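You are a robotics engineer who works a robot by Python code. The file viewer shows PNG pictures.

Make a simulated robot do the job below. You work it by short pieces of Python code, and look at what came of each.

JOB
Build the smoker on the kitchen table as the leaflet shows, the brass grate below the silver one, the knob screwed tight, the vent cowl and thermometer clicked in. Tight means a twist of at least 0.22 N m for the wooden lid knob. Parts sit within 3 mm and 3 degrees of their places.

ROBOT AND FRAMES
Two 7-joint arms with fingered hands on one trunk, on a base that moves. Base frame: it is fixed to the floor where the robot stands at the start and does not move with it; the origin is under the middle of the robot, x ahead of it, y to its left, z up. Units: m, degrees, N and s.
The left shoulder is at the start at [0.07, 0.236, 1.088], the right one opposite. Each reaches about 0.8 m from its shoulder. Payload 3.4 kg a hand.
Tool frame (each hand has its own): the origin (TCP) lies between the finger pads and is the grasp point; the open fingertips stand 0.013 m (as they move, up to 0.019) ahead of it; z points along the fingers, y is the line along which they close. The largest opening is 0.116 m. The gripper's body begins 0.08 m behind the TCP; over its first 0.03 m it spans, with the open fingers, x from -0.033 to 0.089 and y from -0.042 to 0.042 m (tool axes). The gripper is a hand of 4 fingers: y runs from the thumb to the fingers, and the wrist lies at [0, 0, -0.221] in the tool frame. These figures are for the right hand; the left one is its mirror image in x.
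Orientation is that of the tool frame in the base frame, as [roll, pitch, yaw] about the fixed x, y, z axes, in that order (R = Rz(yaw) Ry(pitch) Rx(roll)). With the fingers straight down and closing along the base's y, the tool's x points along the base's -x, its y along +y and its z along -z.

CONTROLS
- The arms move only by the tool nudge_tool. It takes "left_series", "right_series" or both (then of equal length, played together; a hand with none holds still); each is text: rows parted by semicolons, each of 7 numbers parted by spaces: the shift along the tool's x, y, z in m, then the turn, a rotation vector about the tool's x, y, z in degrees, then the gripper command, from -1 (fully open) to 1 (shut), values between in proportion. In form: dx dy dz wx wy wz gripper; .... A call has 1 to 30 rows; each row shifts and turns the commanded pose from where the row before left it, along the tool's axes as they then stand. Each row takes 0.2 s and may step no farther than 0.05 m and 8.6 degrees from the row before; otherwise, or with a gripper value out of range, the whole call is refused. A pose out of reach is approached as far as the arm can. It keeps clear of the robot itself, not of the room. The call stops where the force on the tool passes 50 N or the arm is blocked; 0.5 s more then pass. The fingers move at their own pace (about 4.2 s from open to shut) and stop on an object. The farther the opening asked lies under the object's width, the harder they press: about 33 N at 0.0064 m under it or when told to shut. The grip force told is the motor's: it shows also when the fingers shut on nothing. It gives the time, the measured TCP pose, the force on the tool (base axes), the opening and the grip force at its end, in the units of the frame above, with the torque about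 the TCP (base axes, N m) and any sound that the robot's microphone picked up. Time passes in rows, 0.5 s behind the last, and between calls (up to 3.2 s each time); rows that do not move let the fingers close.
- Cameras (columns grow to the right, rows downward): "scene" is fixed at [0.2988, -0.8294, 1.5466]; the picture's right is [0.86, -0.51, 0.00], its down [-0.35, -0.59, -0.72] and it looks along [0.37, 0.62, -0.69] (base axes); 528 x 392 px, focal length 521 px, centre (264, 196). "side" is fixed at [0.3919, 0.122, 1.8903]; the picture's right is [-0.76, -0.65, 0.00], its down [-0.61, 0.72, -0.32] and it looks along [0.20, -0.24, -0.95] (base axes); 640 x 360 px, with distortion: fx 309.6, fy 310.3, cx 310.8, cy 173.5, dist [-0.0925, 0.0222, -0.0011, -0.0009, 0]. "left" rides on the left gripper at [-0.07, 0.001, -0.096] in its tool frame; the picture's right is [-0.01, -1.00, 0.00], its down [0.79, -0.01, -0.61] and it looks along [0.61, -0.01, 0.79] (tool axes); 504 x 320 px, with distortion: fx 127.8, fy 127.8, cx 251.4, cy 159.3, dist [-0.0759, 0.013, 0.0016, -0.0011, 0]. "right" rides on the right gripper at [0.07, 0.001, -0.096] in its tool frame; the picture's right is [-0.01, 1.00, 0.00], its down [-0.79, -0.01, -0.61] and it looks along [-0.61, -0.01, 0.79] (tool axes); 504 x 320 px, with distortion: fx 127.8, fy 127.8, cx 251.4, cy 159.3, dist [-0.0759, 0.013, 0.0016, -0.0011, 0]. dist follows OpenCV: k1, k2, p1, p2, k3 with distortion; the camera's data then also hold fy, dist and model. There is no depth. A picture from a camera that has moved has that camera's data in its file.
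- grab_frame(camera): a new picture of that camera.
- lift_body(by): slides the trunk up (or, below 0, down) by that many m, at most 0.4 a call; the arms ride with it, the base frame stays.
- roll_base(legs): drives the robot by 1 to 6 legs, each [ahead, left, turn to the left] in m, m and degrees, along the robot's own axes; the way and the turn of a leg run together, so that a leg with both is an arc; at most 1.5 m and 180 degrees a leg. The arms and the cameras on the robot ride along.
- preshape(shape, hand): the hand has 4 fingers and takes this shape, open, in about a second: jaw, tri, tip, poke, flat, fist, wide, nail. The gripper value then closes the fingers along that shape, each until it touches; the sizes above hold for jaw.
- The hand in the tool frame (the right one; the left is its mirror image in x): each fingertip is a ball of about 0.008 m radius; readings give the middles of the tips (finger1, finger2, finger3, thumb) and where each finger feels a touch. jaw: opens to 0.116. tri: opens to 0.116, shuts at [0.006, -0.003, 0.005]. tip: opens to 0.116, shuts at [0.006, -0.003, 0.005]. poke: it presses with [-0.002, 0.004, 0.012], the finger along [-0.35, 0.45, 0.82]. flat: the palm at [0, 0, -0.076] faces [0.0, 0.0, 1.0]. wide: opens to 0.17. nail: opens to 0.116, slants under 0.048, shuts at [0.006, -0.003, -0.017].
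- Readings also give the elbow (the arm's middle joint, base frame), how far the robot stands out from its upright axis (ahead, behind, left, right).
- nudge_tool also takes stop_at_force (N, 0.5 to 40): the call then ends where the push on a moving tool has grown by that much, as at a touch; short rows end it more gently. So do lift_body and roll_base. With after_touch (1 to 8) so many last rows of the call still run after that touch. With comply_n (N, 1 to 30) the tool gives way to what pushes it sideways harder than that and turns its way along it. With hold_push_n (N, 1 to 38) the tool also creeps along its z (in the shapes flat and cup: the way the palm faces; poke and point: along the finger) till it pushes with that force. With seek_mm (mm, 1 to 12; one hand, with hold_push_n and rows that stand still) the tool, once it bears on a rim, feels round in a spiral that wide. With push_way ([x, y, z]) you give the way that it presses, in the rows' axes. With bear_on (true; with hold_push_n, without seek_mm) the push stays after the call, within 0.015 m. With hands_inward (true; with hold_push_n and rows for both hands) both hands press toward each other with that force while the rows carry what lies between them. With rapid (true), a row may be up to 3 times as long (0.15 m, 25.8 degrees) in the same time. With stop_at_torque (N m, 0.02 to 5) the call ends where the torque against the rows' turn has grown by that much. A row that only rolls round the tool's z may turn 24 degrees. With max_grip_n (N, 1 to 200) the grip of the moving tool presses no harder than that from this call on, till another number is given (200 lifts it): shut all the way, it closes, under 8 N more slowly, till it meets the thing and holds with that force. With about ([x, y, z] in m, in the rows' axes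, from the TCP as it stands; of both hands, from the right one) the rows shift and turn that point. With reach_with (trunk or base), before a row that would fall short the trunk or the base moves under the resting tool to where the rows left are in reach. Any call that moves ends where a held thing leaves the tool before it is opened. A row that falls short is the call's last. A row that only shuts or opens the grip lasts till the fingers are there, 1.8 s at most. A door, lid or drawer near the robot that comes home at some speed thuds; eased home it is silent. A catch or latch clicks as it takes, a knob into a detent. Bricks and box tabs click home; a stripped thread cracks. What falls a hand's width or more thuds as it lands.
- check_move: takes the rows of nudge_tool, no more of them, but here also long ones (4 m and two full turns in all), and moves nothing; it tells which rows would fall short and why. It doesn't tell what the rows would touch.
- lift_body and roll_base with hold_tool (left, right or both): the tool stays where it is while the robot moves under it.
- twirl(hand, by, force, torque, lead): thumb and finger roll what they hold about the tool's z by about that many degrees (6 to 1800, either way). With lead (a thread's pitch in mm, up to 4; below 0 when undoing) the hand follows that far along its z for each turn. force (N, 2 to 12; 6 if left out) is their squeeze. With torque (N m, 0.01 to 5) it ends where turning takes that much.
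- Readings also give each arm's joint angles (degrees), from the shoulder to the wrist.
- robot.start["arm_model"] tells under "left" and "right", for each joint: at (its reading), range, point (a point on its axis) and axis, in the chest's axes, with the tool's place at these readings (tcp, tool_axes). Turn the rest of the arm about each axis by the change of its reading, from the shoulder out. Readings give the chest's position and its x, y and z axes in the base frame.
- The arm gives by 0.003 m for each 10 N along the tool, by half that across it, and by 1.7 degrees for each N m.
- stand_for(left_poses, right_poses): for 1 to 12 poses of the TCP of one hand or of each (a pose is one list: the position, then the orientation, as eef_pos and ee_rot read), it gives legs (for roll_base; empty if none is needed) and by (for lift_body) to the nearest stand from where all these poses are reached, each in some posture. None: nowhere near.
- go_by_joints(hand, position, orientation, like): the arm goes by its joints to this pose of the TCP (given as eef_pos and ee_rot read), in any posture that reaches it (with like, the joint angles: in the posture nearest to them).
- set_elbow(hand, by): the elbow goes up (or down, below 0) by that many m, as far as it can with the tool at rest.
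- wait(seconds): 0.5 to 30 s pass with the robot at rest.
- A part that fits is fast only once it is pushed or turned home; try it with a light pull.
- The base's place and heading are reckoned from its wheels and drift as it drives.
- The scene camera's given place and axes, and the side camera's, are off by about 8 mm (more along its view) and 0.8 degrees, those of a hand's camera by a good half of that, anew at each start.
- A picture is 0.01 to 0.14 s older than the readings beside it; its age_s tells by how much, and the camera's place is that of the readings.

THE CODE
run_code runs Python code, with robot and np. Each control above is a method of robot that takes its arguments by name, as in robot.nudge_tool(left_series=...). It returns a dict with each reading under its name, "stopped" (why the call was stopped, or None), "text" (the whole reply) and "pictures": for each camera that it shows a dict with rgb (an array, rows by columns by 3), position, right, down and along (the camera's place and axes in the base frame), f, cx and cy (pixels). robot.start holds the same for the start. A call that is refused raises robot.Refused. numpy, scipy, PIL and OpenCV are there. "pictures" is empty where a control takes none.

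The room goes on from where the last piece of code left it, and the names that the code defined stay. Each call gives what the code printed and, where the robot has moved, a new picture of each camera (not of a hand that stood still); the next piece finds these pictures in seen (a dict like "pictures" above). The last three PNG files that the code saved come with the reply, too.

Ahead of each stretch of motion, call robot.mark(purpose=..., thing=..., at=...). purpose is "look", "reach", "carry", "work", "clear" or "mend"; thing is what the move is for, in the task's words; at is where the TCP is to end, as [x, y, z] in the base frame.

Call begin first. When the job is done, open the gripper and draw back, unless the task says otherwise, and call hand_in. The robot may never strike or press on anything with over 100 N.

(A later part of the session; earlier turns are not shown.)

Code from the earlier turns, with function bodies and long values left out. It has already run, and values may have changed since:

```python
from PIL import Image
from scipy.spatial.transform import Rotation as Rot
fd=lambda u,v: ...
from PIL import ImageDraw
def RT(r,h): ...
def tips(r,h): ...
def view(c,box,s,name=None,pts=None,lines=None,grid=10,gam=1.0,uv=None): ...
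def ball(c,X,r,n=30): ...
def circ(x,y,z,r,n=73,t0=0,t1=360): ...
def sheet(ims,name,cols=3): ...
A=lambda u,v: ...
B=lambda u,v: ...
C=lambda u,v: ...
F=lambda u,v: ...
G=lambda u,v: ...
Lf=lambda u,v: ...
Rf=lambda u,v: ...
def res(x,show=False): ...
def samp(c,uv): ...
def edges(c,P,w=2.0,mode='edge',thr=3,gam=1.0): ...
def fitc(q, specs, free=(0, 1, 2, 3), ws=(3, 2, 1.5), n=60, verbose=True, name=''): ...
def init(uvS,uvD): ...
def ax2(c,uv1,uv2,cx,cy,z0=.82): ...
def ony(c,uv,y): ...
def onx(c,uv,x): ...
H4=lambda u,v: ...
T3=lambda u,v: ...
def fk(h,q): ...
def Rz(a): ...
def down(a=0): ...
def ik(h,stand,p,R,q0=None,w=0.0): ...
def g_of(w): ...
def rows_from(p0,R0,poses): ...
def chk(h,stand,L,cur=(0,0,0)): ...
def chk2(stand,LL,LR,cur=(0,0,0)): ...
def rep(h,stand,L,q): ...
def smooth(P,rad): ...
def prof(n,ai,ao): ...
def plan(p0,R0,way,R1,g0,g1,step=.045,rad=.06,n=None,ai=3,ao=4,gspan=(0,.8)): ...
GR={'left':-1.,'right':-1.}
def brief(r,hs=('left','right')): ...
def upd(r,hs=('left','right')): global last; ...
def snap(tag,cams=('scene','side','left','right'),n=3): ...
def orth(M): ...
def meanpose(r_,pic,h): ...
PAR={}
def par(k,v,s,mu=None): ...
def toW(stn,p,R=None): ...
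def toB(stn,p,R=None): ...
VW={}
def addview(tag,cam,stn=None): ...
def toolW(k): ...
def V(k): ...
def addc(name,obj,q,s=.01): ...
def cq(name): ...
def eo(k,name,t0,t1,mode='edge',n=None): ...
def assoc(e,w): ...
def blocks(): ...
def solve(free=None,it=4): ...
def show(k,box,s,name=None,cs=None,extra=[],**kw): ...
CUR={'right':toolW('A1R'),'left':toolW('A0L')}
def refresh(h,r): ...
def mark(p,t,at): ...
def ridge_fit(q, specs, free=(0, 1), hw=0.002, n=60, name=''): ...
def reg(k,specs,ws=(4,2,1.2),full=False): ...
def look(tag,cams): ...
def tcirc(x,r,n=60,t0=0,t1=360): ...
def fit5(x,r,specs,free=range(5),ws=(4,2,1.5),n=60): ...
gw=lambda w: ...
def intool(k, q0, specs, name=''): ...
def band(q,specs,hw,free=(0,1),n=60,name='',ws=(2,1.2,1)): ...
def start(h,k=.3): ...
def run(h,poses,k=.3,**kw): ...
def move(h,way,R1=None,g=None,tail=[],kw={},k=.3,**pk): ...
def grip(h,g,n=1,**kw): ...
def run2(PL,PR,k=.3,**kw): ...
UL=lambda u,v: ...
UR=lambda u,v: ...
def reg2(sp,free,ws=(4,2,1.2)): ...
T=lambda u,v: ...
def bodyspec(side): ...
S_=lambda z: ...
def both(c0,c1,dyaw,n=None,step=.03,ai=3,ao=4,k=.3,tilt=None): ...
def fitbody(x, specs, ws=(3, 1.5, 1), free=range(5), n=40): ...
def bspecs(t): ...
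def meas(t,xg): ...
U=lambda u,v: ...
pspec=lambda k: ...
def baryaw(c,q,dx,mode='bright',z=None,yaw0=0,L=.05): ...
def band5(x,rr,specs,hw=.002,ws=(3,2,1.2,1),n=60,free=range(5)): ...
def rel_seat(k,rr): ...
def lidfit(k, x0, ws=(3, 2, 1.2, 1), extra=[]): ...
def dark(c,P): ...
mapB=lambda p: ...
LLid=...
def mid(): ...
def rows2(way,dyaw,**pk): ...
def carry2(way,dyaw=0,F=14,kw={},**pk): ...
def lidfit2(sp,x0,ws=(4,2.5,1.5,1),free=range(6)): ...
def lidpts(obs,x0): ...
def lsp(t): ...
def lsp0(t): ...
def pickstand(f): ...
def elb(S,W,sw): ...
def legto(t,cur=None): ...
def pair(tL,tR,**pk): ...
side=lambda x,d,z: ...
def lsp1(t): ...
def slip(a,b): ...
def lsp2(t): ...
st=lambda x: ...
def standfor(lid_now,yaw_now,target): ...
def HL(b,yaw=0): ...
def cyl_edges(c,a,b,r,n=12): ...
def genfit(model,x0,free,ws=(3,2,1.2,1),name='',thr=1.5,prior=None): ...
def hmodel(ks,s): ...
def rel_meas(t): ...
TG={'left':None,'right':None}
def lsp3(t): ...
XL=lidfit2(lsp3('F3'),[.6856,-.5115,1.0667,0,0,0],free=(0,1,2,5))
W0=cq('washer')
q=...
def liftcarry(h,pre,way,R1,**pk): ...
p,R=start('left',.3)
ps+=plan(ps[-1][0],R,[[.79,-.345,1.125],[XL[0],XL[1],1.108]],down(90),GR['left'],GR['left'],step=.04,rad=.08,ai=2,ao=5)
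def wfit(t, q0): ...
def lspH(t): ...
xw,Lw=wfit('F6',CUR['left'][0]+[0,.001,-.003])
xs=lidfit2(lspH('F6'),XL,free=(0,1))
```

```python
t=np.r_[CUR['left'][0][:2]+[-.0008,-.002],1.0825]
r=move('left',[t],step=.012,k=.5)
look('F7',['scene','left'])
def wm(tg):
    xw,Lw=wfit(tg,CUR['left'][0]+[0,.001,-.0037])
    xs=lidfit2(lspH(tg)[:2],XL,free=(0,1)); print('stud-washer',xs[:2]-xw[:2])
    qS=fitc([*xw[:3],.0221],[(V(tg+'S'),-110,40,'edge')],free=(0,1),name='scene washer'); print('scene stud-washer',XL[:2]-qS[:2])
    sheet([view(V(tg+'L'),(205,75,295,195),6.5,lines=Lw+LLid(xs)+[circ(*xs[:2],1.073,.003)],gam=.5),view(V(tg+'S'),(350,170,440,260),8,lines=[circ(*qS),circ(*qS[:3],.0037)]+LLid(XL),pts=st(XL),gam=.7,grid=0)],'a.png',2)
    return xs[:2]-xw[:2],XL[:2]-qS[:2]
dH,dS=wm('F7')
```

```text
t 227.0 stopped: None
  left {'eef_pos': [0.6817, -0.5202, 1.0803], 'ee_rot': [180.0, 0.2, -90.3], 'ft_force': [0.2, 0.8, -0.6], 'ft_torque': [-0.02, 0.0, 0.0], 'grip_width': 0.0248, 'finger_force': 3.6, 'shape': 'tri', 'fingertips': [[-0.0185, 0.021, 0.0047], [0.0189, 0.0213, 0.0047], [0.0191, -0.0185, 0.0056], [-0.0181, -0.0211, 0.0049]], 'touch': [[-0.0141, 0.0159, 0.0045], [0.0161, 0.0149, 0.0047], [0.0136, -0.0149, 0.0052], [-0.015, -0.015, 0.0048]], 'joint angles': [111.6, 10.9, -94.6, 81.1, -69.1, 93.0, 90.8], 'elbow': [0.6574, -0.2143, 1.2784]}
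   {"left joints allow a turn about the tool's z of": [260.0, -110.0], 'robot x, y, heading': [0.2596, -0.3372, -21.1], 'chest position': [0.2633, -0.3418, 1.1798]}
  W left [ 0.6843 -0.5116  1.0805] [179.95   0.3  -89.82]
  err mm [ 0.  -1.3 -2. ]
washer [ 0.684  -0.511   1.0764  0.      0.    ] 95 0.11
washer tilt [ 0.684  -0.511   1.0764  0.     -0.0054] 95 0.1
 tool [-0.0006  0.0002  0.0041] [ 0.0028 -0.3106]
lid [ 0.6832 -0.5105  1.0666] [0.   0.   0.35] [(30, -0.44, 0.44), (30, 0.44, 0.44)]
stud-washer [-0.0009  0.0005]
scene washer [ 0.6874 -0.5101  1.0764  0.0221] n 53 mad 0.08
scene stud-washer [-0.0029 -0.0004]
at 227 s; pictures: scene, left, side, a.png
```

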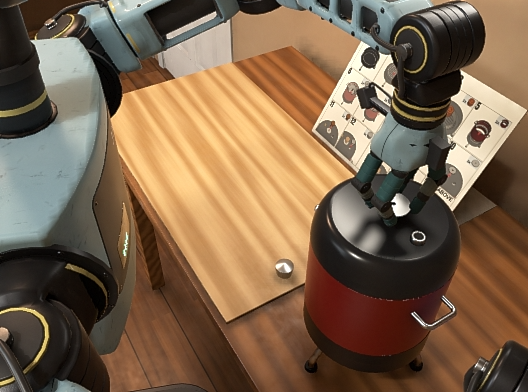

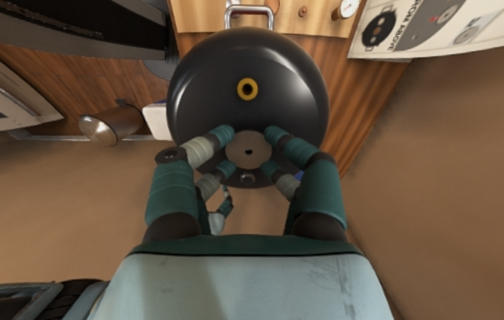

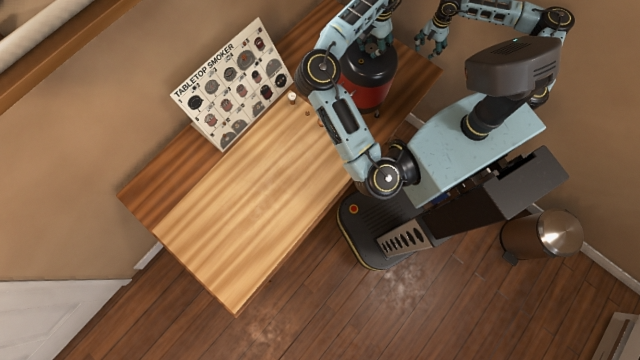

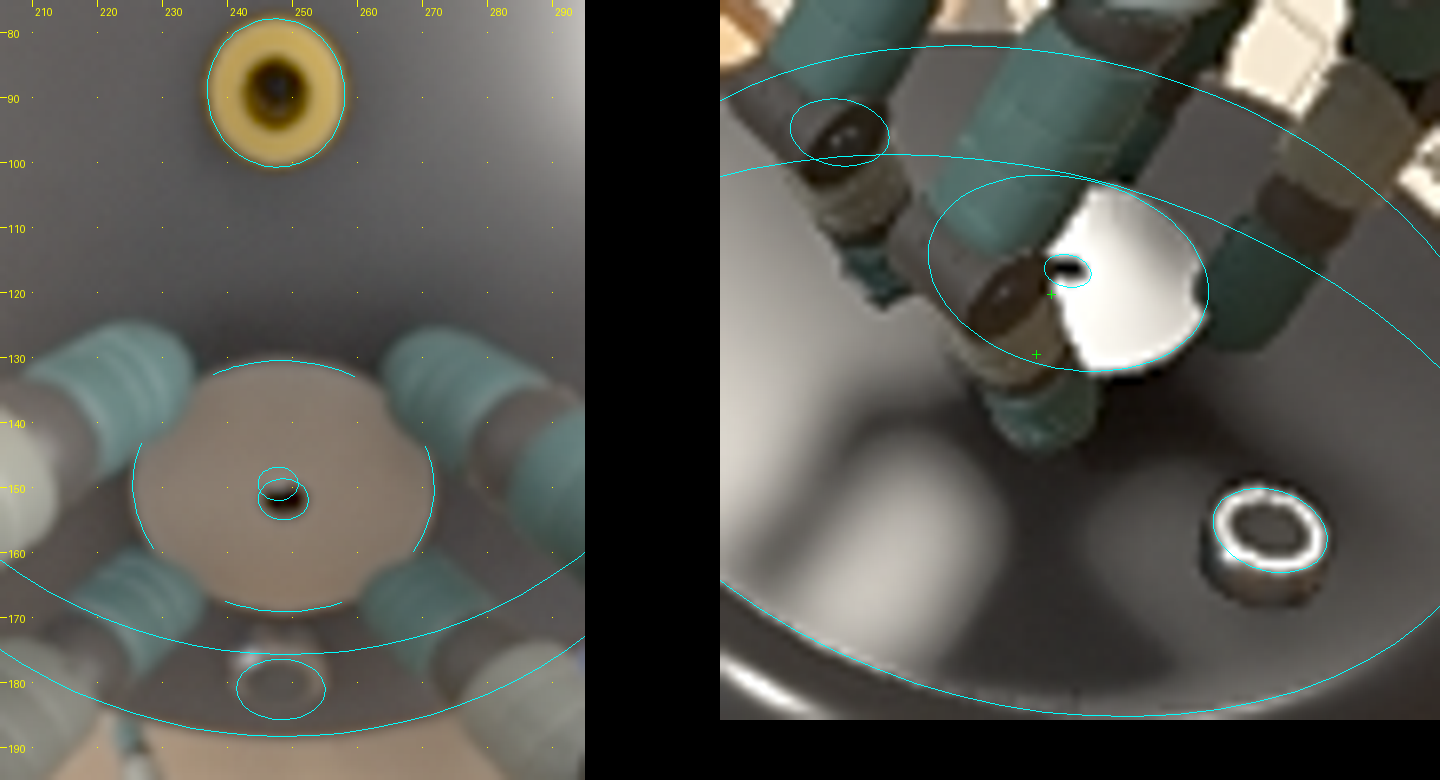

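```python
def rel(h,steps,g=None,R=None,**kw):
    p,R0=CUR[h]; TG[h]=None
    return run(h,[(p+np.array(s,float),R0 if R is None else R,GR[h] if g is None else g) for s in steps],**kw)
r=rel('left',[(-.0011,.0004,0),(-.0011,.0004,-.001),(-.0011,.0004,-.003),(-.0011,.0004,-.005),(-.0011,.0004,-.007)],stop_at_force=3)
look('F8',['scene','left']); dH,dS=wm('F8')
```

```text
t 228.4 stopped: None
  left {'eef_pos': [0.6819, -0.5207, 1.0758], 'ee_rot': [180.0, 0.2, -90.3], 'ft_force': [-0.4, -1.2, -0.1], 'ft_torque': [0.0, -0.01, 0.01], 'grip_width': 0.0251, 'finger_force': 3.4, 'shape': 'tri', 'fingertips': [[-0.0185, 0.021, 0.0047], [0.0191, 0.0201, 0.0036], [0.0188, -0.0197, 0.005], [-0.0181, -0.0211, 0.0049]], 'touch': [[-0.0141, 0.0159, 0.005], [0.0161, 0.015, 0.0038], [0.0141, -0.0146, 0.0044], [-0.0151, -0.0151, 0.0048]], 'joint angles': [111.1, 11.1, -94.9, 81.8, -69.5, 92.4, 91.1], 'elbow': [0.6587, -0.2142, 1.2764]}
   {"left joints allow a turn about the tool's z of": [260.0, -110.0], 'robot x, y, heading': [0.2596, -0.3372, -21.1], 'chest position': [0.2633, -0.3418, 1.1798]}
  W left [ 0.684  -0.5121  1.0749] [179.95   0.24 -89.88]
  err mm [ 0.8 -0.9  1.4]
washer [ 0.6838 -0.5113  1.0714  0.      0.    ] 100 0.1
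washer tilt [ 0.6837 -0.5114  1.0713 -0.0054 -0.0171] 99 0.09
 tool [-0.0008  0.0002  0.0035] [-0.3111 -0.9783]
lid [ 0.6834 -0.5112  1.0666] [0.   0.   0.35] [(30, -0.43, 0.43), (30, 0.41, 0.41)]
stud-washer [-0.0004  0.0001]
scene washer [ 0.6864 -0.5101  1.0714  0.0221] n 52 mad 0.1
scene stud-washer [-0.002  -0.0003]
at 228 s; pictures: scene, left, side, a.png
```

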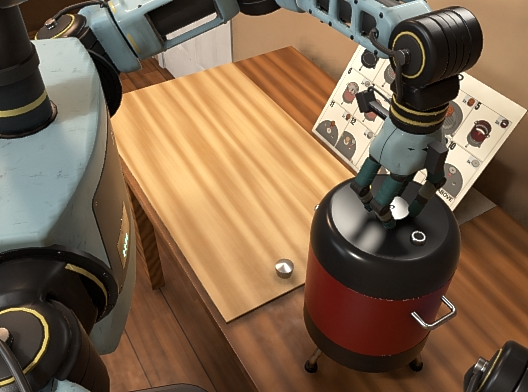

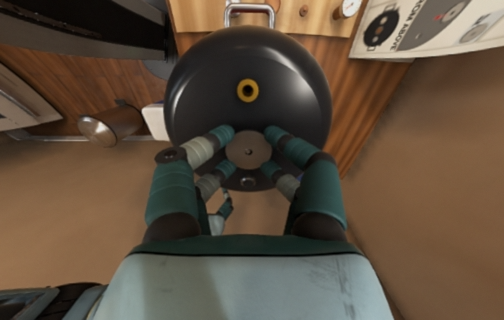

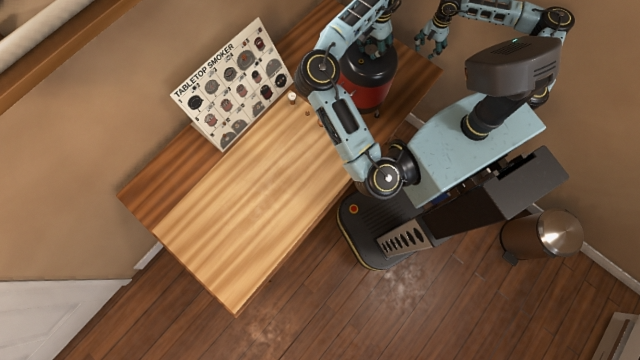

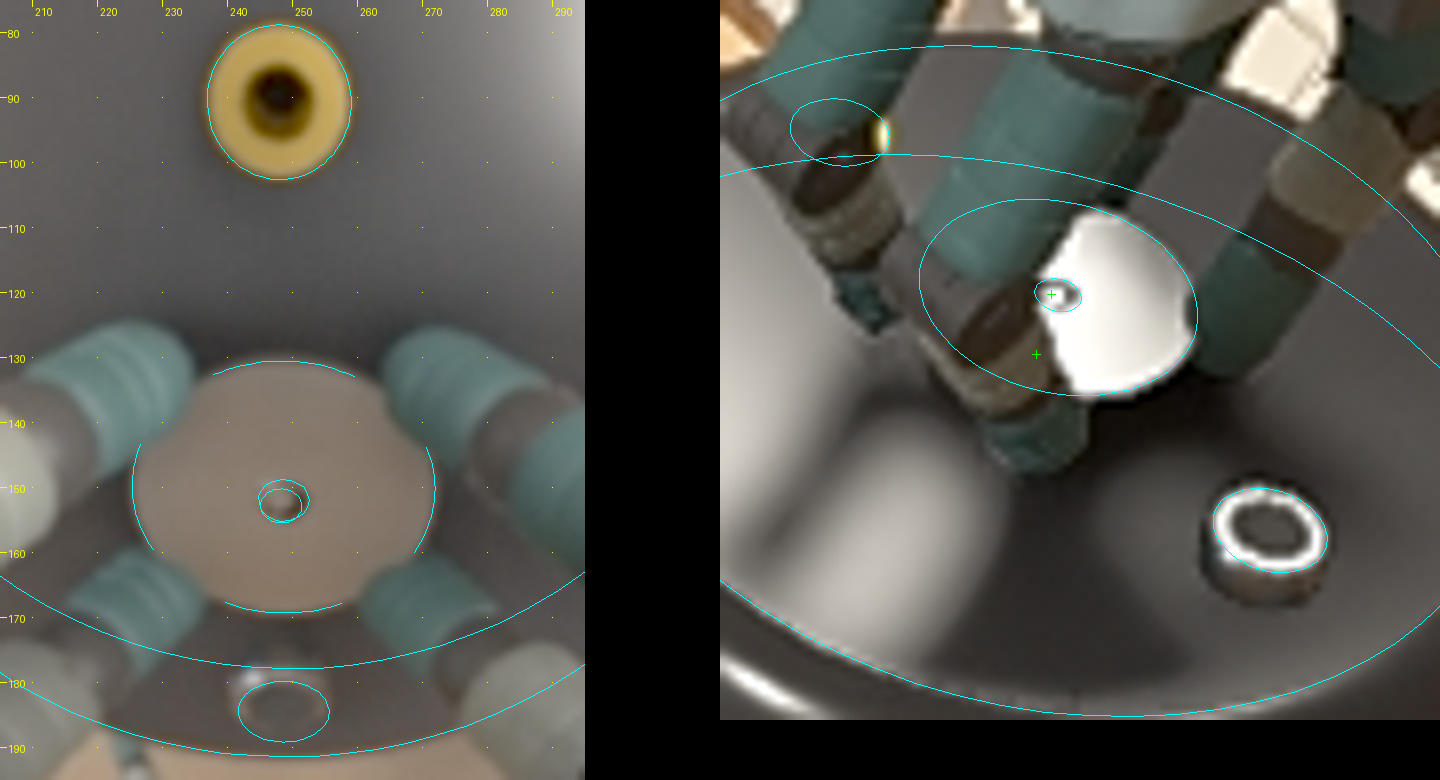

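```python
r=rel('left',[(-.0002,0,-.002),(-.0002,0,-.004)],stop_at_force=3)
mark('clear','grey washer',CUR['left'][0]+[0,0,.03])
r=grip('left',g_of(.038),1)
K0=cq('knob'); print(K0)
mark('reach','wooden knob',[K0[0],K0[1],.793])
TG['left']=None
r=move('left',[[.686,-.508,1.115],[.724,-.315,1.10],[.726,-.315,.90],[K0[0],K0[1],.83]],down(90),rad=.07,ai=3,ao=4)
look('F9',['scene','side','left'])
sheet([view(V('F9L'),(200,95,300,185),7,lines=[circ(*K0)],gam=.8),view(V('F9S'),(330,165,450,265),6,lines=[circ(*XL[:2],1.0605,.0221)]+LLid(XL)[:2],gam=.7,grid=0)],'a.png',2)
```

```text
t 229.5 stopped: None
  left {'eef_pos': [0.681, -0.5204, 1.072], 'ee_rot': [-179.9, 0.3, -90.3], 'ft_force': [1.4, -0.8, 2.4], 'ft_torque': [0.09, -0.09, -0.04], 'grip_width': 0.0255, 'finger_force': 4.9, 'shape': 'tri', 'fingertips': [[-0.0188, 0.0203, 0.0037], [0.0191, 0.0201, 0.0036], [0.0188, -0.0197, 0.005], [-0.0181, -0.0211, 0.0049]], 'touch': [[-0.0143, 0.0162, 0.0046], [0.0159, 0.0154, 0.0037], [0.0142, -0.015, 0.0033], [-0.0172, -0.018, 0.0081]], 'joint angles': [111.8, 11.1, -96.3, 82.3, -68.8, 91.2, 91.0], 'elbow': [0.6563, -0.2139, 1.2772]}
   {"left joints allow a turn about the tool's z of": [260.0, -110.0], 'robot x, y, heading': [0.2596, -0.3372, -21.1], 'chest position': [0.263, -0.3418, 1.1799]}
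  W left [ 0.6834 -0.5114  1.0716] [-179.85    0.33  -89.9 ]
  err mm [-0.4  0.7  0.7]
t 230.9 stopped: None
  left {'eef_pos': [0.6808, -0.5192, 1.0703], 'ee_rot': [180.0, 0.3, -90.3], 'ft_force': [-0.4, -0.5, 1.2], 'mean force': [-0.05, 0.19, 2.77], 'ft_torque': [-0.05, 0.02, 0.01], 'grip_width': 0.0349, 'finger_force': 0.1, 'shape': 'tri', 'fingertips': [[-0.0189, 0.0216, 0.0042], [0.0191, 0.0229, 0.0038], [0.0189, -0.0224, 0.0047], [-0.018, -0.0235, 0.0042]], 'touch': [[-0.0168, 0.0238, 0.0131], [0.0218, 0.0249, 0.013], [0.0206, -0.0243, 0.0132], None], 'joint angles': [111.7, 11.1, -96.4, 82.1, -68.8, 91.2, 90.9], 'elbow': [0.6604, -0.2141, 1.2812]}
   {"left joints allow a turn about the tool's z of": [260.0, -110.0], 'robot x, y, heading': [0.2596, -0.3372, -21.1], 'chest position': [0.2629, -0.3416, 1.1799]}
  W left [ 0.6836 -0.5113  1.0701] [179.98   0.36 -89.82]
  err mm [-0.1  0.8 -0.8]
[ 0.7277 -0.3322  0.7928  0.0169]
t 235.1 stopped: None
  left {'eef_pos': [0.7268, -0.3464, 0.828], 'ee_rot': [-179.9, -0.3, -90.2], 'ft_force': [-0.7, 0.0, -0.7], 'ft_torque': [-0.01, 0.0, -0.02], 'grip_width': 0.0393, 'finger_force': 0.0, 'shape': 'tri', 'fingertips': [[-0.0194, 0.0279, 0.0049], [0.019, 0.0265, 0.0038], [0.0191, -0.0272, 0.0046], [-0.0179, -0.0274, 0.0049]], 'joint angles': [89.7, 43.6, -112.6, 106.6, -97.3, 67.9, 85.3], 'elbow': [0.6746, -0.0644, 1.1682]}
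   {"left joints allow a turn about the tool's z of": [250.0, -90.0], 'robot x, y, heading': [0.2596, -0.3372, -21.1], 'chest position': [0.2637, -0.3411, 1.1791]}
  W left [ 0.728  -0.337   0.8282] [-179.88   -0.22  -89.81]
  err mm [ 0.3 -4.8 -1.8]
at 235 s; pictures: scene, left, side, a.png
```

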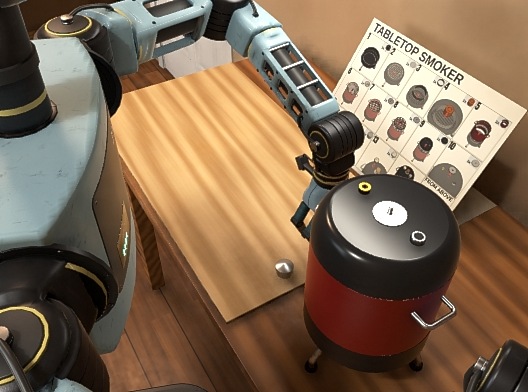

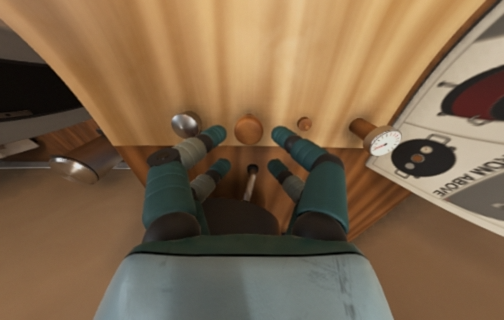

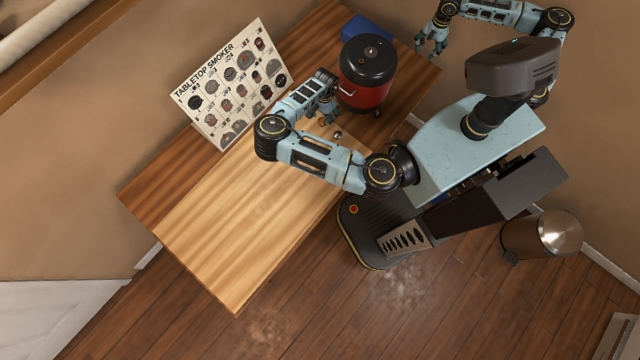

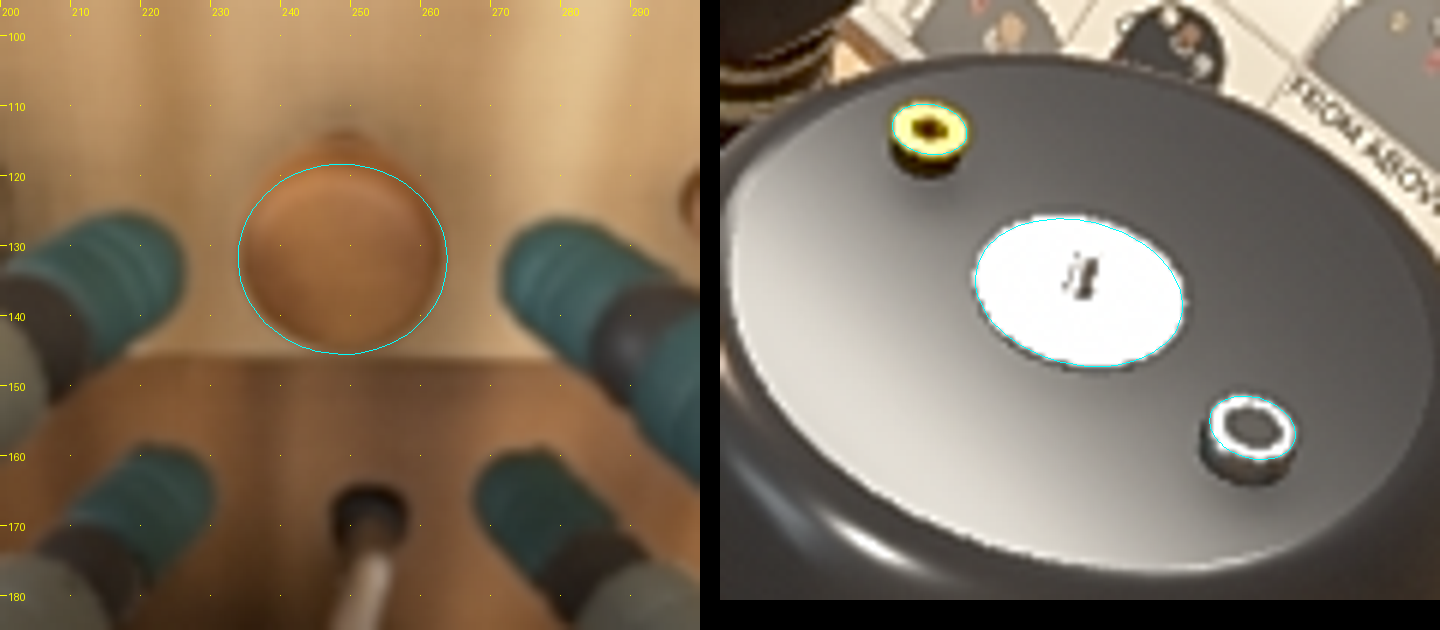

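```python
def sideview(k,cen,z0,z1,w=.03,s=10000,gam=.7):
    c=V(k); d=np.r_[cen[:2]-c.p[:2],0]; d/=np.linalg.norm(d); e=np.array([d[1],-d[0],0])
    us=np.arange(-w,w,1/s); zs=np.arange(z1,z0,-1/s); U,Z=np.meshgrid(us,zs)
    P=np.r_[cen[:2],0]+U[...,None]*e+Z[...,None]*np.array([0,0,1.]); uv=c.proj(P.reshape(-1,3)).reshape(*U.shape,2)
    a=(255*(samp(c,uv).clip(0,255)/255)**gam).astype(np.uint8); im=Image.fromarray(a); dr=ImageDraw.Draw(im)
    for z in np.arange(np.ceil(z0*200)/200,z1,.005): y=(z1-z)*s; dr.line([0,y,10,y],fill=(255,255,0)); dr.text((12,y-5),'%.3f'%z,fill=(255,255,0)); [dr.point([((u+w)*s,y)],fill=(0,255,255)) for u in np.arange(-.025,.026,.005)]
    dr.text((100,2),k+' el %.0f'%np.degrees(np.arctan2(c.p[2]-(z0+z1)/2,np.linalg.norm(cen[:2]-c.p[:2]))),fill=(0,255,255)); return im
def best(cen,n=12):
    o=[]
    for k in VW:
        if VW[k]['kind'] not in('left','right'): continue
        c=V(k); uv=c.proj(np.array(cen)).ravel(); d=np.linalg.norm(c.p-cen)
        if 5<uv[0]<499 and 5<uv[1]<235 and c.ray(uv)@(cen-c.p)/d>.999 and d<.35: o.append((round(d,2),k,int(np.degrees(np.arcsin((c.p[2]-cen[2])/d))),uv.round()))
    return sorted(o,key=lambda a:a[0])[:n]
print(best(np.r_[K0[:2],.78],20)); print(best(np.r_[cq('cowl')[:2],.77],20)); print(best(np.r_[cq('thermo')[:2],.79],20))
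sheet([sideview(k,K0,.745,.82,s=8000) for k in('F4L','F5L','F9L')]+[sideview(k,cq('cowl'),.735,.81,s=8000) for k in('F4L','F3S','F9L')],'a.png',3)
```

```text
[(np.float64(0.12), 'E4R', 81, array([258.,  41.])), (np.float64(0.16), 'F9L', 65, array([249., 128.])), (np.float64(0.17), 'F5L', 32, array([250., 205.])), (np.float64(0.18), 'F4L', 38, array([250., 190.])), (np.float64(0.21), 'F3L', 59, array([202., 123.])), (np.float64(0.23), 'B19L', 23, array([346., 209.])), (np.float64(0.24), 'A6R', 41, array([96., 84.])), (np.float64(0.24), 'B18L', 28, array([337., 196.])), (np.float64(0.25), 'A5R', 43, array([105.,  82.])), (np.float64(0.25), 'A11R', 43, array([114.,  97.])), (np.float64(0.25), 'A12R', 42, array([112.,  97.])), (np.float64(0.26), 'A10R', 44, array([120.,  97.])), (np.float64(0.26), 'A15R', 44, array([119.,  98.])), (np.float64(0.3), 'B9L', 52, array([143.,  85.])), (np.float64(0.3), 'B10L', 52, array([145.,  85.])), (np.float64(0.31), 'E0R', 73, array([227.,  11.])), (np.float64(0.32), 'B17L', 55, array([155.,  82.])), (np.float64(0.33), 'B2L', 74, array([213.,  78.])), (np.float64(0.33), 'B16L', 55, array([156.,  83.])), (np.float64(0.34), 'B1L', 74, array([214.,  78.]))]
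[(np.float64(0.12), 'A14R', 78, array([246.,  25.])), (np.float64(0.15), 'A8R', 44, array([386.,  94.])), (np.float64(0.15), 'A13R', 80, array([249.,  34.])), (np.float64(0.16), 'E4R', 56, array([353.,  55.])), (np.float64(0.17), 'A9R', 49, array([365.,  90.])), (np.float64(0.17), 'A9bR', 49, array([365.,  90.])), (np.float64(0.19), 'F9L', 56, array([187., 125.])), (np.float64(0.2), 'A7R', 55, array([346.,  85.])), (np.float64(0.24), 'F5L', 24, array([249., 226.])), (np.float64(0.25), 'F3L', 48, array([155., 121.])), (np.float64(0.26), 'F4L', 29, array([249., 213.])), (np.float64(0.27), 'A5R', 41, array([142., 136.])), (np.float64(0.27), 'A6R', 40, array([137., 139.])), (np.float64(0.28), 'A11R', 40, array([147., 145.])), (np.float64(0.28), 'A12R', 40, array([145., 145.])), (np.float64(0.29), 'A10R', 42, array([150., 142.])), (np.float64(0.29), 'A15R', 41, array([149., 143.])), (np.float64(0.3), 'B19L', 20, array([323., 227.])), (np.float64(0.31), 'B18L', 24, array([318., 216.])), (np.float64(0.32), 'A1R', 32, array([455.,  96.]))]
[(np.float64(0.08), 'F5L', 80, array([250.,  34.])), (np.float64(0.11), 'F4L', 84, array([251.,  45.])), (np.float64(0.16), 'B19L', 30, array([471.,  90.])), (np.float64(0.18), 'B18L', 37, array([420.,  88.])), (np.float64(0.2), 'F3L', 56, array([309., 126.])), (np.float64(0.21), 'F9L', 38, array([373., 135.])), (np.float64(0.34), 'A16R', 47, array([406.,  21.]))]
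at 235 s; pictures: a.png
```

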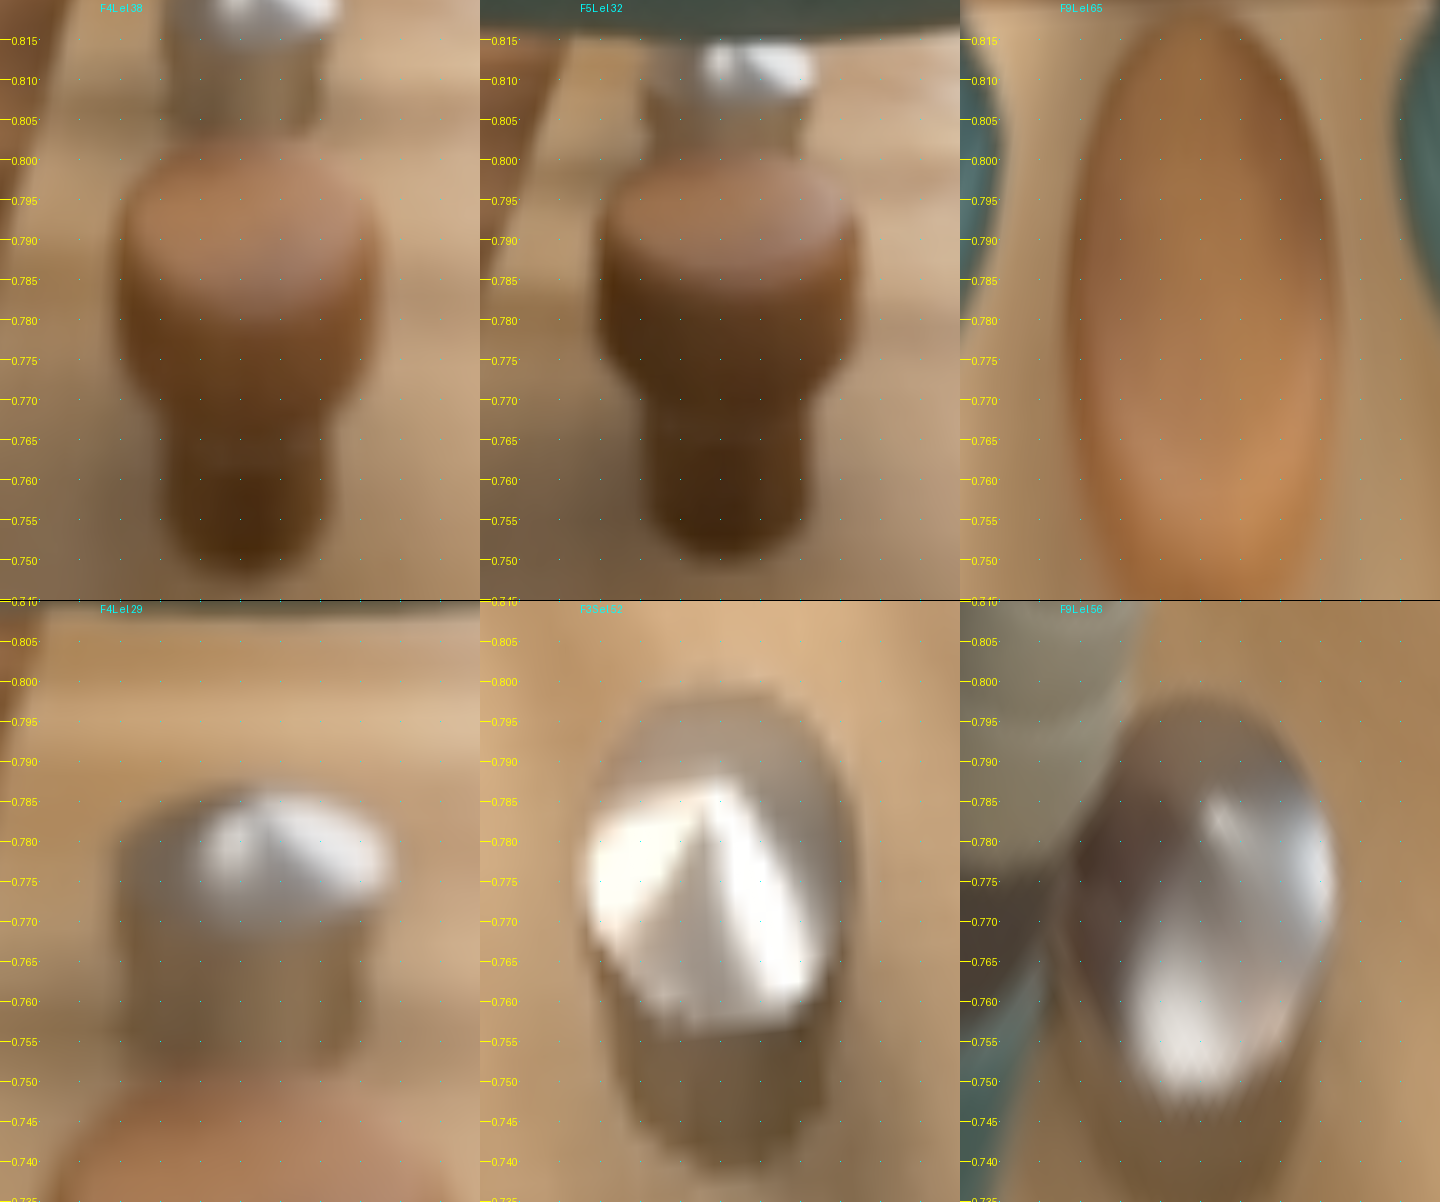

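```python
def kmodel(k,a0=90):
    # x: centre of head (mid height), tilt
    return lambda x:[(k,circ(0,0,dz,rr,24,a0+a,a0+b)@Rot.from_rotvec([x[3],x[4],0]).as_matrix().T+x[:3]) for dz,rr,a,b in((.0045,.0163,105,255),(-.005,.0163,25,80),(-.005,.0163,-80,-25))]
xk=genfit(kmodel('F9L'),[.7275,-.332,.785,0,0],(0,1),name='knob',ws=(2,1.2,1))
r=move('left',[[xk[0],xk[1]-.0007,.805],[xk[0],xk[1]-.0007,.7905]],down(90),step=.014,rad=.01,g=g_of(.026),gspan=(.3,1))
look('F10',['left'])
xk=genfit(kmodel('F10L'),xk,(0,1),name='knob',ws=(2,1.2,1)); p,R=toolW('F10L'); print(R.T@(xk[:3]-p))
view(V('F10L'),(200,110,300,190),8,'a.png',lines=[P for k,P in kmodel('F10L')(xk)],gam=.8)
```

```text
knob [ 0.7272 -0.3331  0.785   0.      0.    ] 67 0.15
t 236.6 stopped: None
  left {'eef_pos': [0.7275, -0.3444, 0.7886], 'ee_rot': [-179.9, -0.2, -90.2], 'ft_force': [0.6, -0.7, -0.5], 'ft_torque': [0.0, -0.01, 0.01], 'grip_width': 0.0253, 'finger_force': 0.0, 'shape': 'tri', 'fingertips': [[-0.0193, 0.0216, 0.0042], [0.019, 0.0204, 0.0061], [0.0195, -0.0214, 0.0047], [-0.0185, -0.0208, 0.0054]], 'joint angles': [85.0, 41.4, -114.1, 102.6, -100.7, 63.9, 85.3], 'elbow': [0.6737, -0.0745, 1.1467]}
   {"left joints allow a turn about the tool's z of": [250.0, -90.0], 'robot x, y, heading': [0.2596, -0.3372, -21.1], 'chest position': [0.2638, -0.3411, 1.1791]}
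  W left [ 0.7283 -0.3356  0.7885] [-179.92   -0.18  -89.82]
  err mm [ 1.1 -1.8 -2. ]
knob [ 0.7266 -0.333   0.785   0.      0.    ] 48 0.36
[-0.0027  0.0017  0.0035]
at 237 s; pictures: scene, left, side, a.png
```

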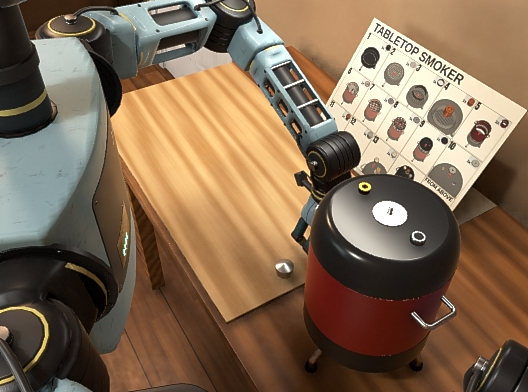

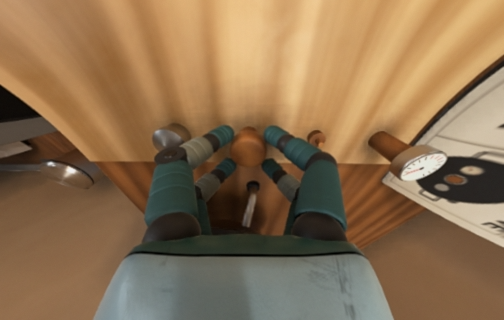

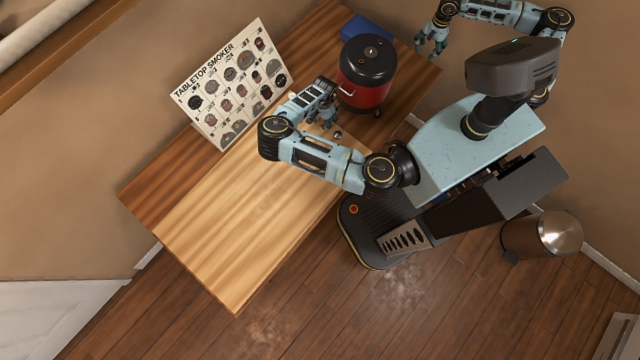

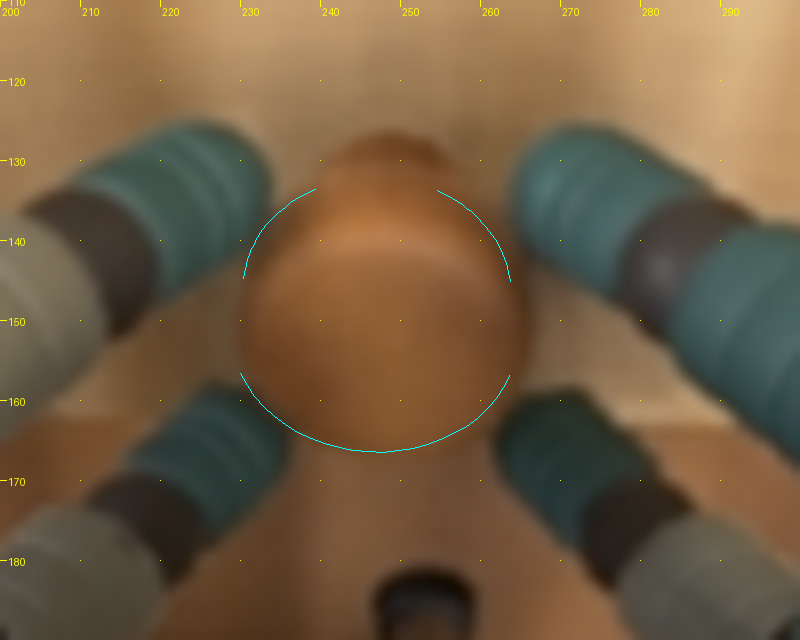

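```python
p,R=CUR['left']; TG['left']=None; t=p+[-.001,.0019,.001]
r=run('left',[(t,R,g_of(.022)),(t,R,g_of(.016)),(t,R,1),(t,R,1),(t,R,1)],max_grip_n=16)
look('F11',['side','left'])
xk=genfit(kmodel('F11L'),xk,(0,1),name='knob',ws=(2,1.2,1)); p,R=toolW('F11L'); print(R.T@(xk[:3]-p))
view(V('F11L'),(200,110,300,190),8,'a.png',lines=[P for k,P in kmodel('F11L')(xk)]+[circ(xk[0],xk[1],.7585,.010,30,30,150)],gam=.8)
```

```text
t 238.3 stopped: None
  left {'eef_pos': [0.7265, -0.3419, 0.7913], 'ee_rot': [-179.9, -0.3, -90.2], 'ft_force': [0.8, -0.1, -1.2], 'mean force': [0.23, 0.13, -0.3], 'ft_torque': [0.0, 0.04, -0.02], 'grip_width': 0.0148, 'finger_force': 15.7, 'shape': 'tri', 'fingertips': [[-0.0188, 0.009, 0.0018], [0.0193, 0.007, 0.0012], [0.0188, -0.0095, 0.0022], [-0.02, -0.0089, 0.0019]], 'touch': [[-0.0146, 0.0071, 0.0033], [0.0142, 0.0058, 0.0016], [0.0135, -0.0077, 0.0015], [-0.0151, -0.0065, 0.0024]], 'joint angles': [85.1, 41.9, -114.1, 103.3, -100.9, 64.0, 85.5], 'elbow': [0.6739, -0.0674, 1.147]}
   {"left joints allow a turn about the tool's z of": [250.0, -90.0], 'robot x, y, heading': [0.2596, -0.3372, -21.1], 'chest position': [0.2637, -0.3411, 1.1791]}
  W left [ 0.7272 -0.3341  0.7902] [-179.93   -0.23  -89.78]
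  err mm [-0.1 -0.3  0.7]
knob [ 0.7254 -0.3337  0.785   0.      0.    ] 27 0.2
[-0.0004  0.0018  0.0052]
at 238 s; pictures: scene, left, side, a.png
```

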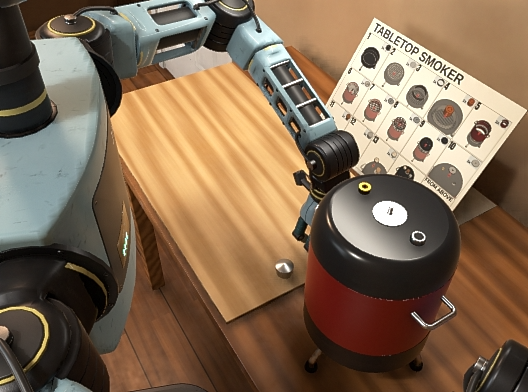

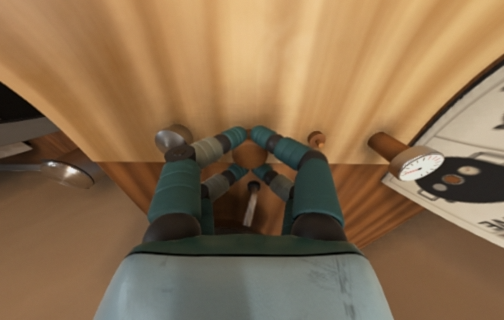

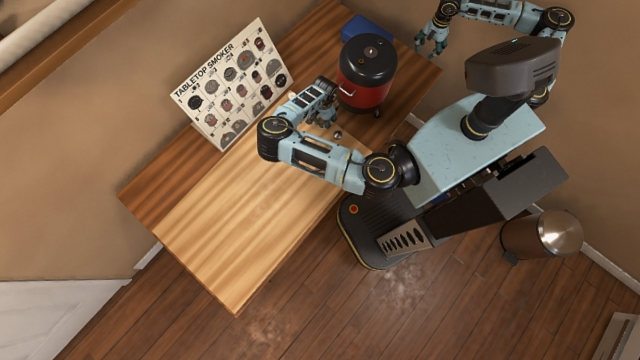

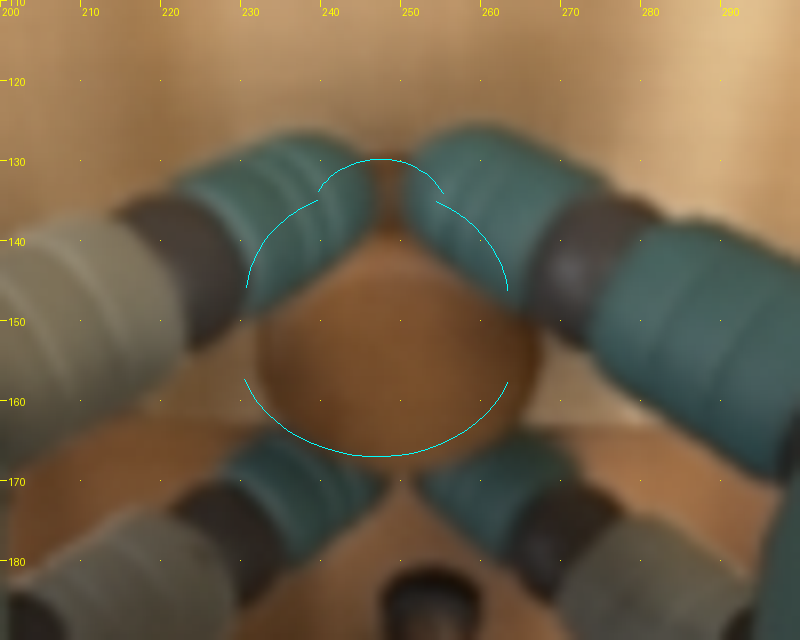

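```python
p,R=start('left',1.)
ps=[(p+[0,0,d],R,GR['left']) for d in(.004,.014)]
ps+=plan(ps[-1][0],R,[[.732,-.298,.87],[.728,-.305,1.15],[XL[0],XL[1],1.122]],down(185),GR['left'],GR['left'],step=.04,rad=.08,ai=2,ao=5)
print(len(ps),robot.check_move(left_series=rows_from(p,R,ps))['text'][:300])
mark('carry','wooden knob',[XL[0],XL[1],1.097])
TG['left']=None
r=run('left',ps)
look('F12',['scene','side','left'])
sheet([view(V('F12L'),(170,90,330,210),4.5,gam=.6,lines=LLid(XL)),view(V('F12S'),(350,150,450,250),7,gam=.7,grid=10,pts=st(XL))],'a.png',2)
```

```text
19 every row is in reach
left fingertips at the last pose, as now bent (base frame): [[0.662, -0.527, 1.121], [0.699, -0.522, 1.122], [0.698, -0.505, 1.121], [0.659, -0.509, 1.121]]
t 243.4 stopped: None
  left {'eef_pos': [0.6808, -0.5142, 1.1251], 'ee_rot': [179.9, 0.2, 4.2], 'ft_force': [0.7, 0.2, 0.7], 'ft_torque': [-0.02, 0.02, 0.02], 'grip_width': 0.0142, 'finger_force': 16.1, 'shape': 'tri', 'fingertips': [[-0.0188, 0.009, 0.0018], [0.0199, 0.0079, 0.0002], [0.0188, -0.0095, 0.0022], [-0.02, -0.0089, 0.0019]], 'touch': [[-0.0134, 0.007, 0.0029], [0.0133, 0.0059, 0.0019], [0.0139, -0.0071, 0.0028], [-0.015, -0.008, 0.0018]], 'joint angles': [135.5, 5.3, -118.7, 78.4, -40.6, 82.3, 172.9], 'elbow': [0.5985, -0.2175, 1.3661]}
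   {"left joints allow a turn about the tool's z of": [360.0, -20.0], 'robot x, y, heading': [0.2596, -0.3372, -21.1], 'chest position': [0.2641, -0.3433, 1.1793]}
  W left [ 0.6829 -0.5056  1.1249] [179.89   0.19   4.63]
  err mm [-1.5  4.8  2.9]
at 243 s; pictures: scene, left, side, a.png
```

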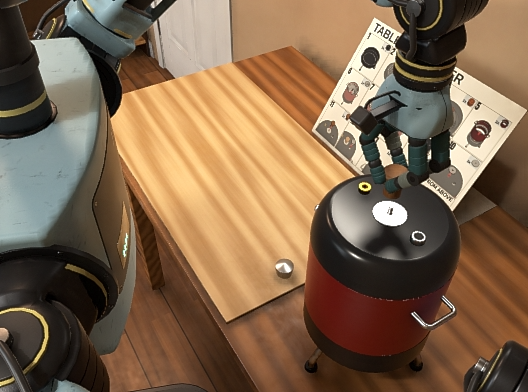

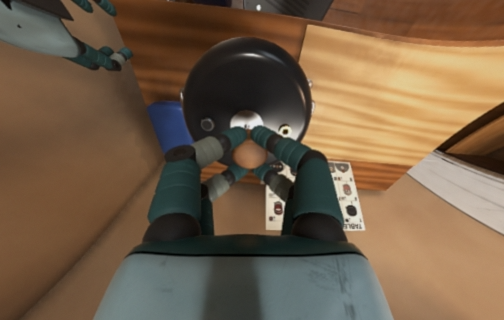

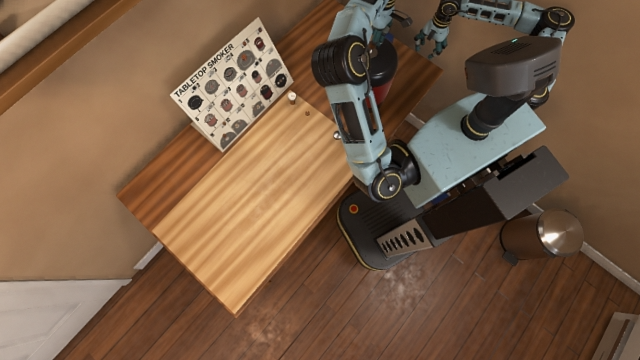

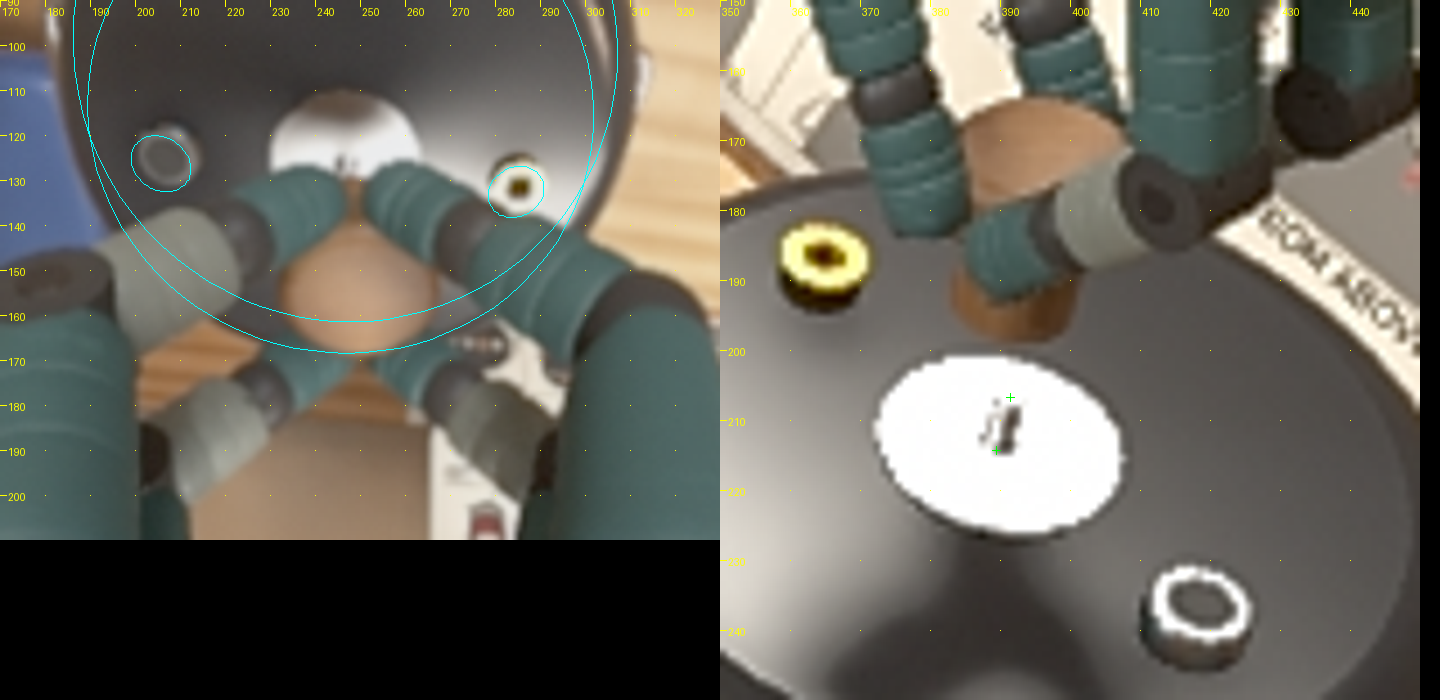

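```python
def hreg(t,sp,free=(0,1)):
    x=lidfit2(sp,XL,free=free,ws=(3,2,1.2,1)); PAR['n'+t+'L'][:3]-=x[:3]-XL[:3]; print('hand offset',np.round((XL[:3]-x[:3])*1000,1),'TCP',toolW(t+'L')[0])
hreg('F12',[('F12L',((0,.052,0),.0035,0,360)),('F12L',((0,-.052,0),.0056,0,360)),('F12L',((0,0,-.006),.0221,110,250))])
def kmod(t,a0):
    def m(x):
        T=lambda dz,rr,a,b:circ(0,0,dz,rr,24,a,b)@Rot.from_rotvec([x[3],x[4],0]).as_matrix().T+x[:3]
        return [(t+'L',T(.031,.0162,a0+100,a0+260)),(t+'L',T(0,x[5],a0-12,a0+12)),(t+'S',T(.0315,.0158,-5,100)),(t+'S',T(0,x[5],140,310))]
    return m
p,R=toolW('F12L')
xk=genfit(kmod('F12',185),[p[0],p[1],p[2]-.029,0,0,.01],(0,1,2,5),name='knob'); xk2=genfit(kmod('F12',185),xk,range(6),name='knob tilt'); print(R.T@(xk[:3]-p),R.T@(xk2[:3]-p),np.degrees(xk2[3:5]))
sheet([view(V('F12L'),(195,100,305,190),6.5,gam=.6,lines=LLid(XL)[:2]+[P for k,P in kmod('F12',185)(xk2)[:2]]),view(V('F12S'),(360,150,430,230),9,gam=.7,grid=10,pts=st(XL),lines=[P for k,P in kmod('F12',185)(xk2)[2:]])],'a.png',2)
```

```text
lid [ 0.6831 -0.5094  1.0666] [0.   0.   0.35] [(30, 0.01, 0.11), (13, 0.31, 0.39), (30, -0.04, 0.1)]
hand offset [ 1.4 -1.   0. ] TCP [ 0.6843 -0.5066  1.1249]
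knob [ 0.6812 -0.5078  1.0996  0.      0.      0.0113] 71 0.13
knob tilt [ 0.6859 -0.5073  1.0982 -0.068  -0.2159  0.0142] 82 0.16
[-0.003   0.0009  0.0253] [0.0017 0.0008 0.0267] [ -3.8981 -12.3729]
at 243 s; pictures: a.png
```

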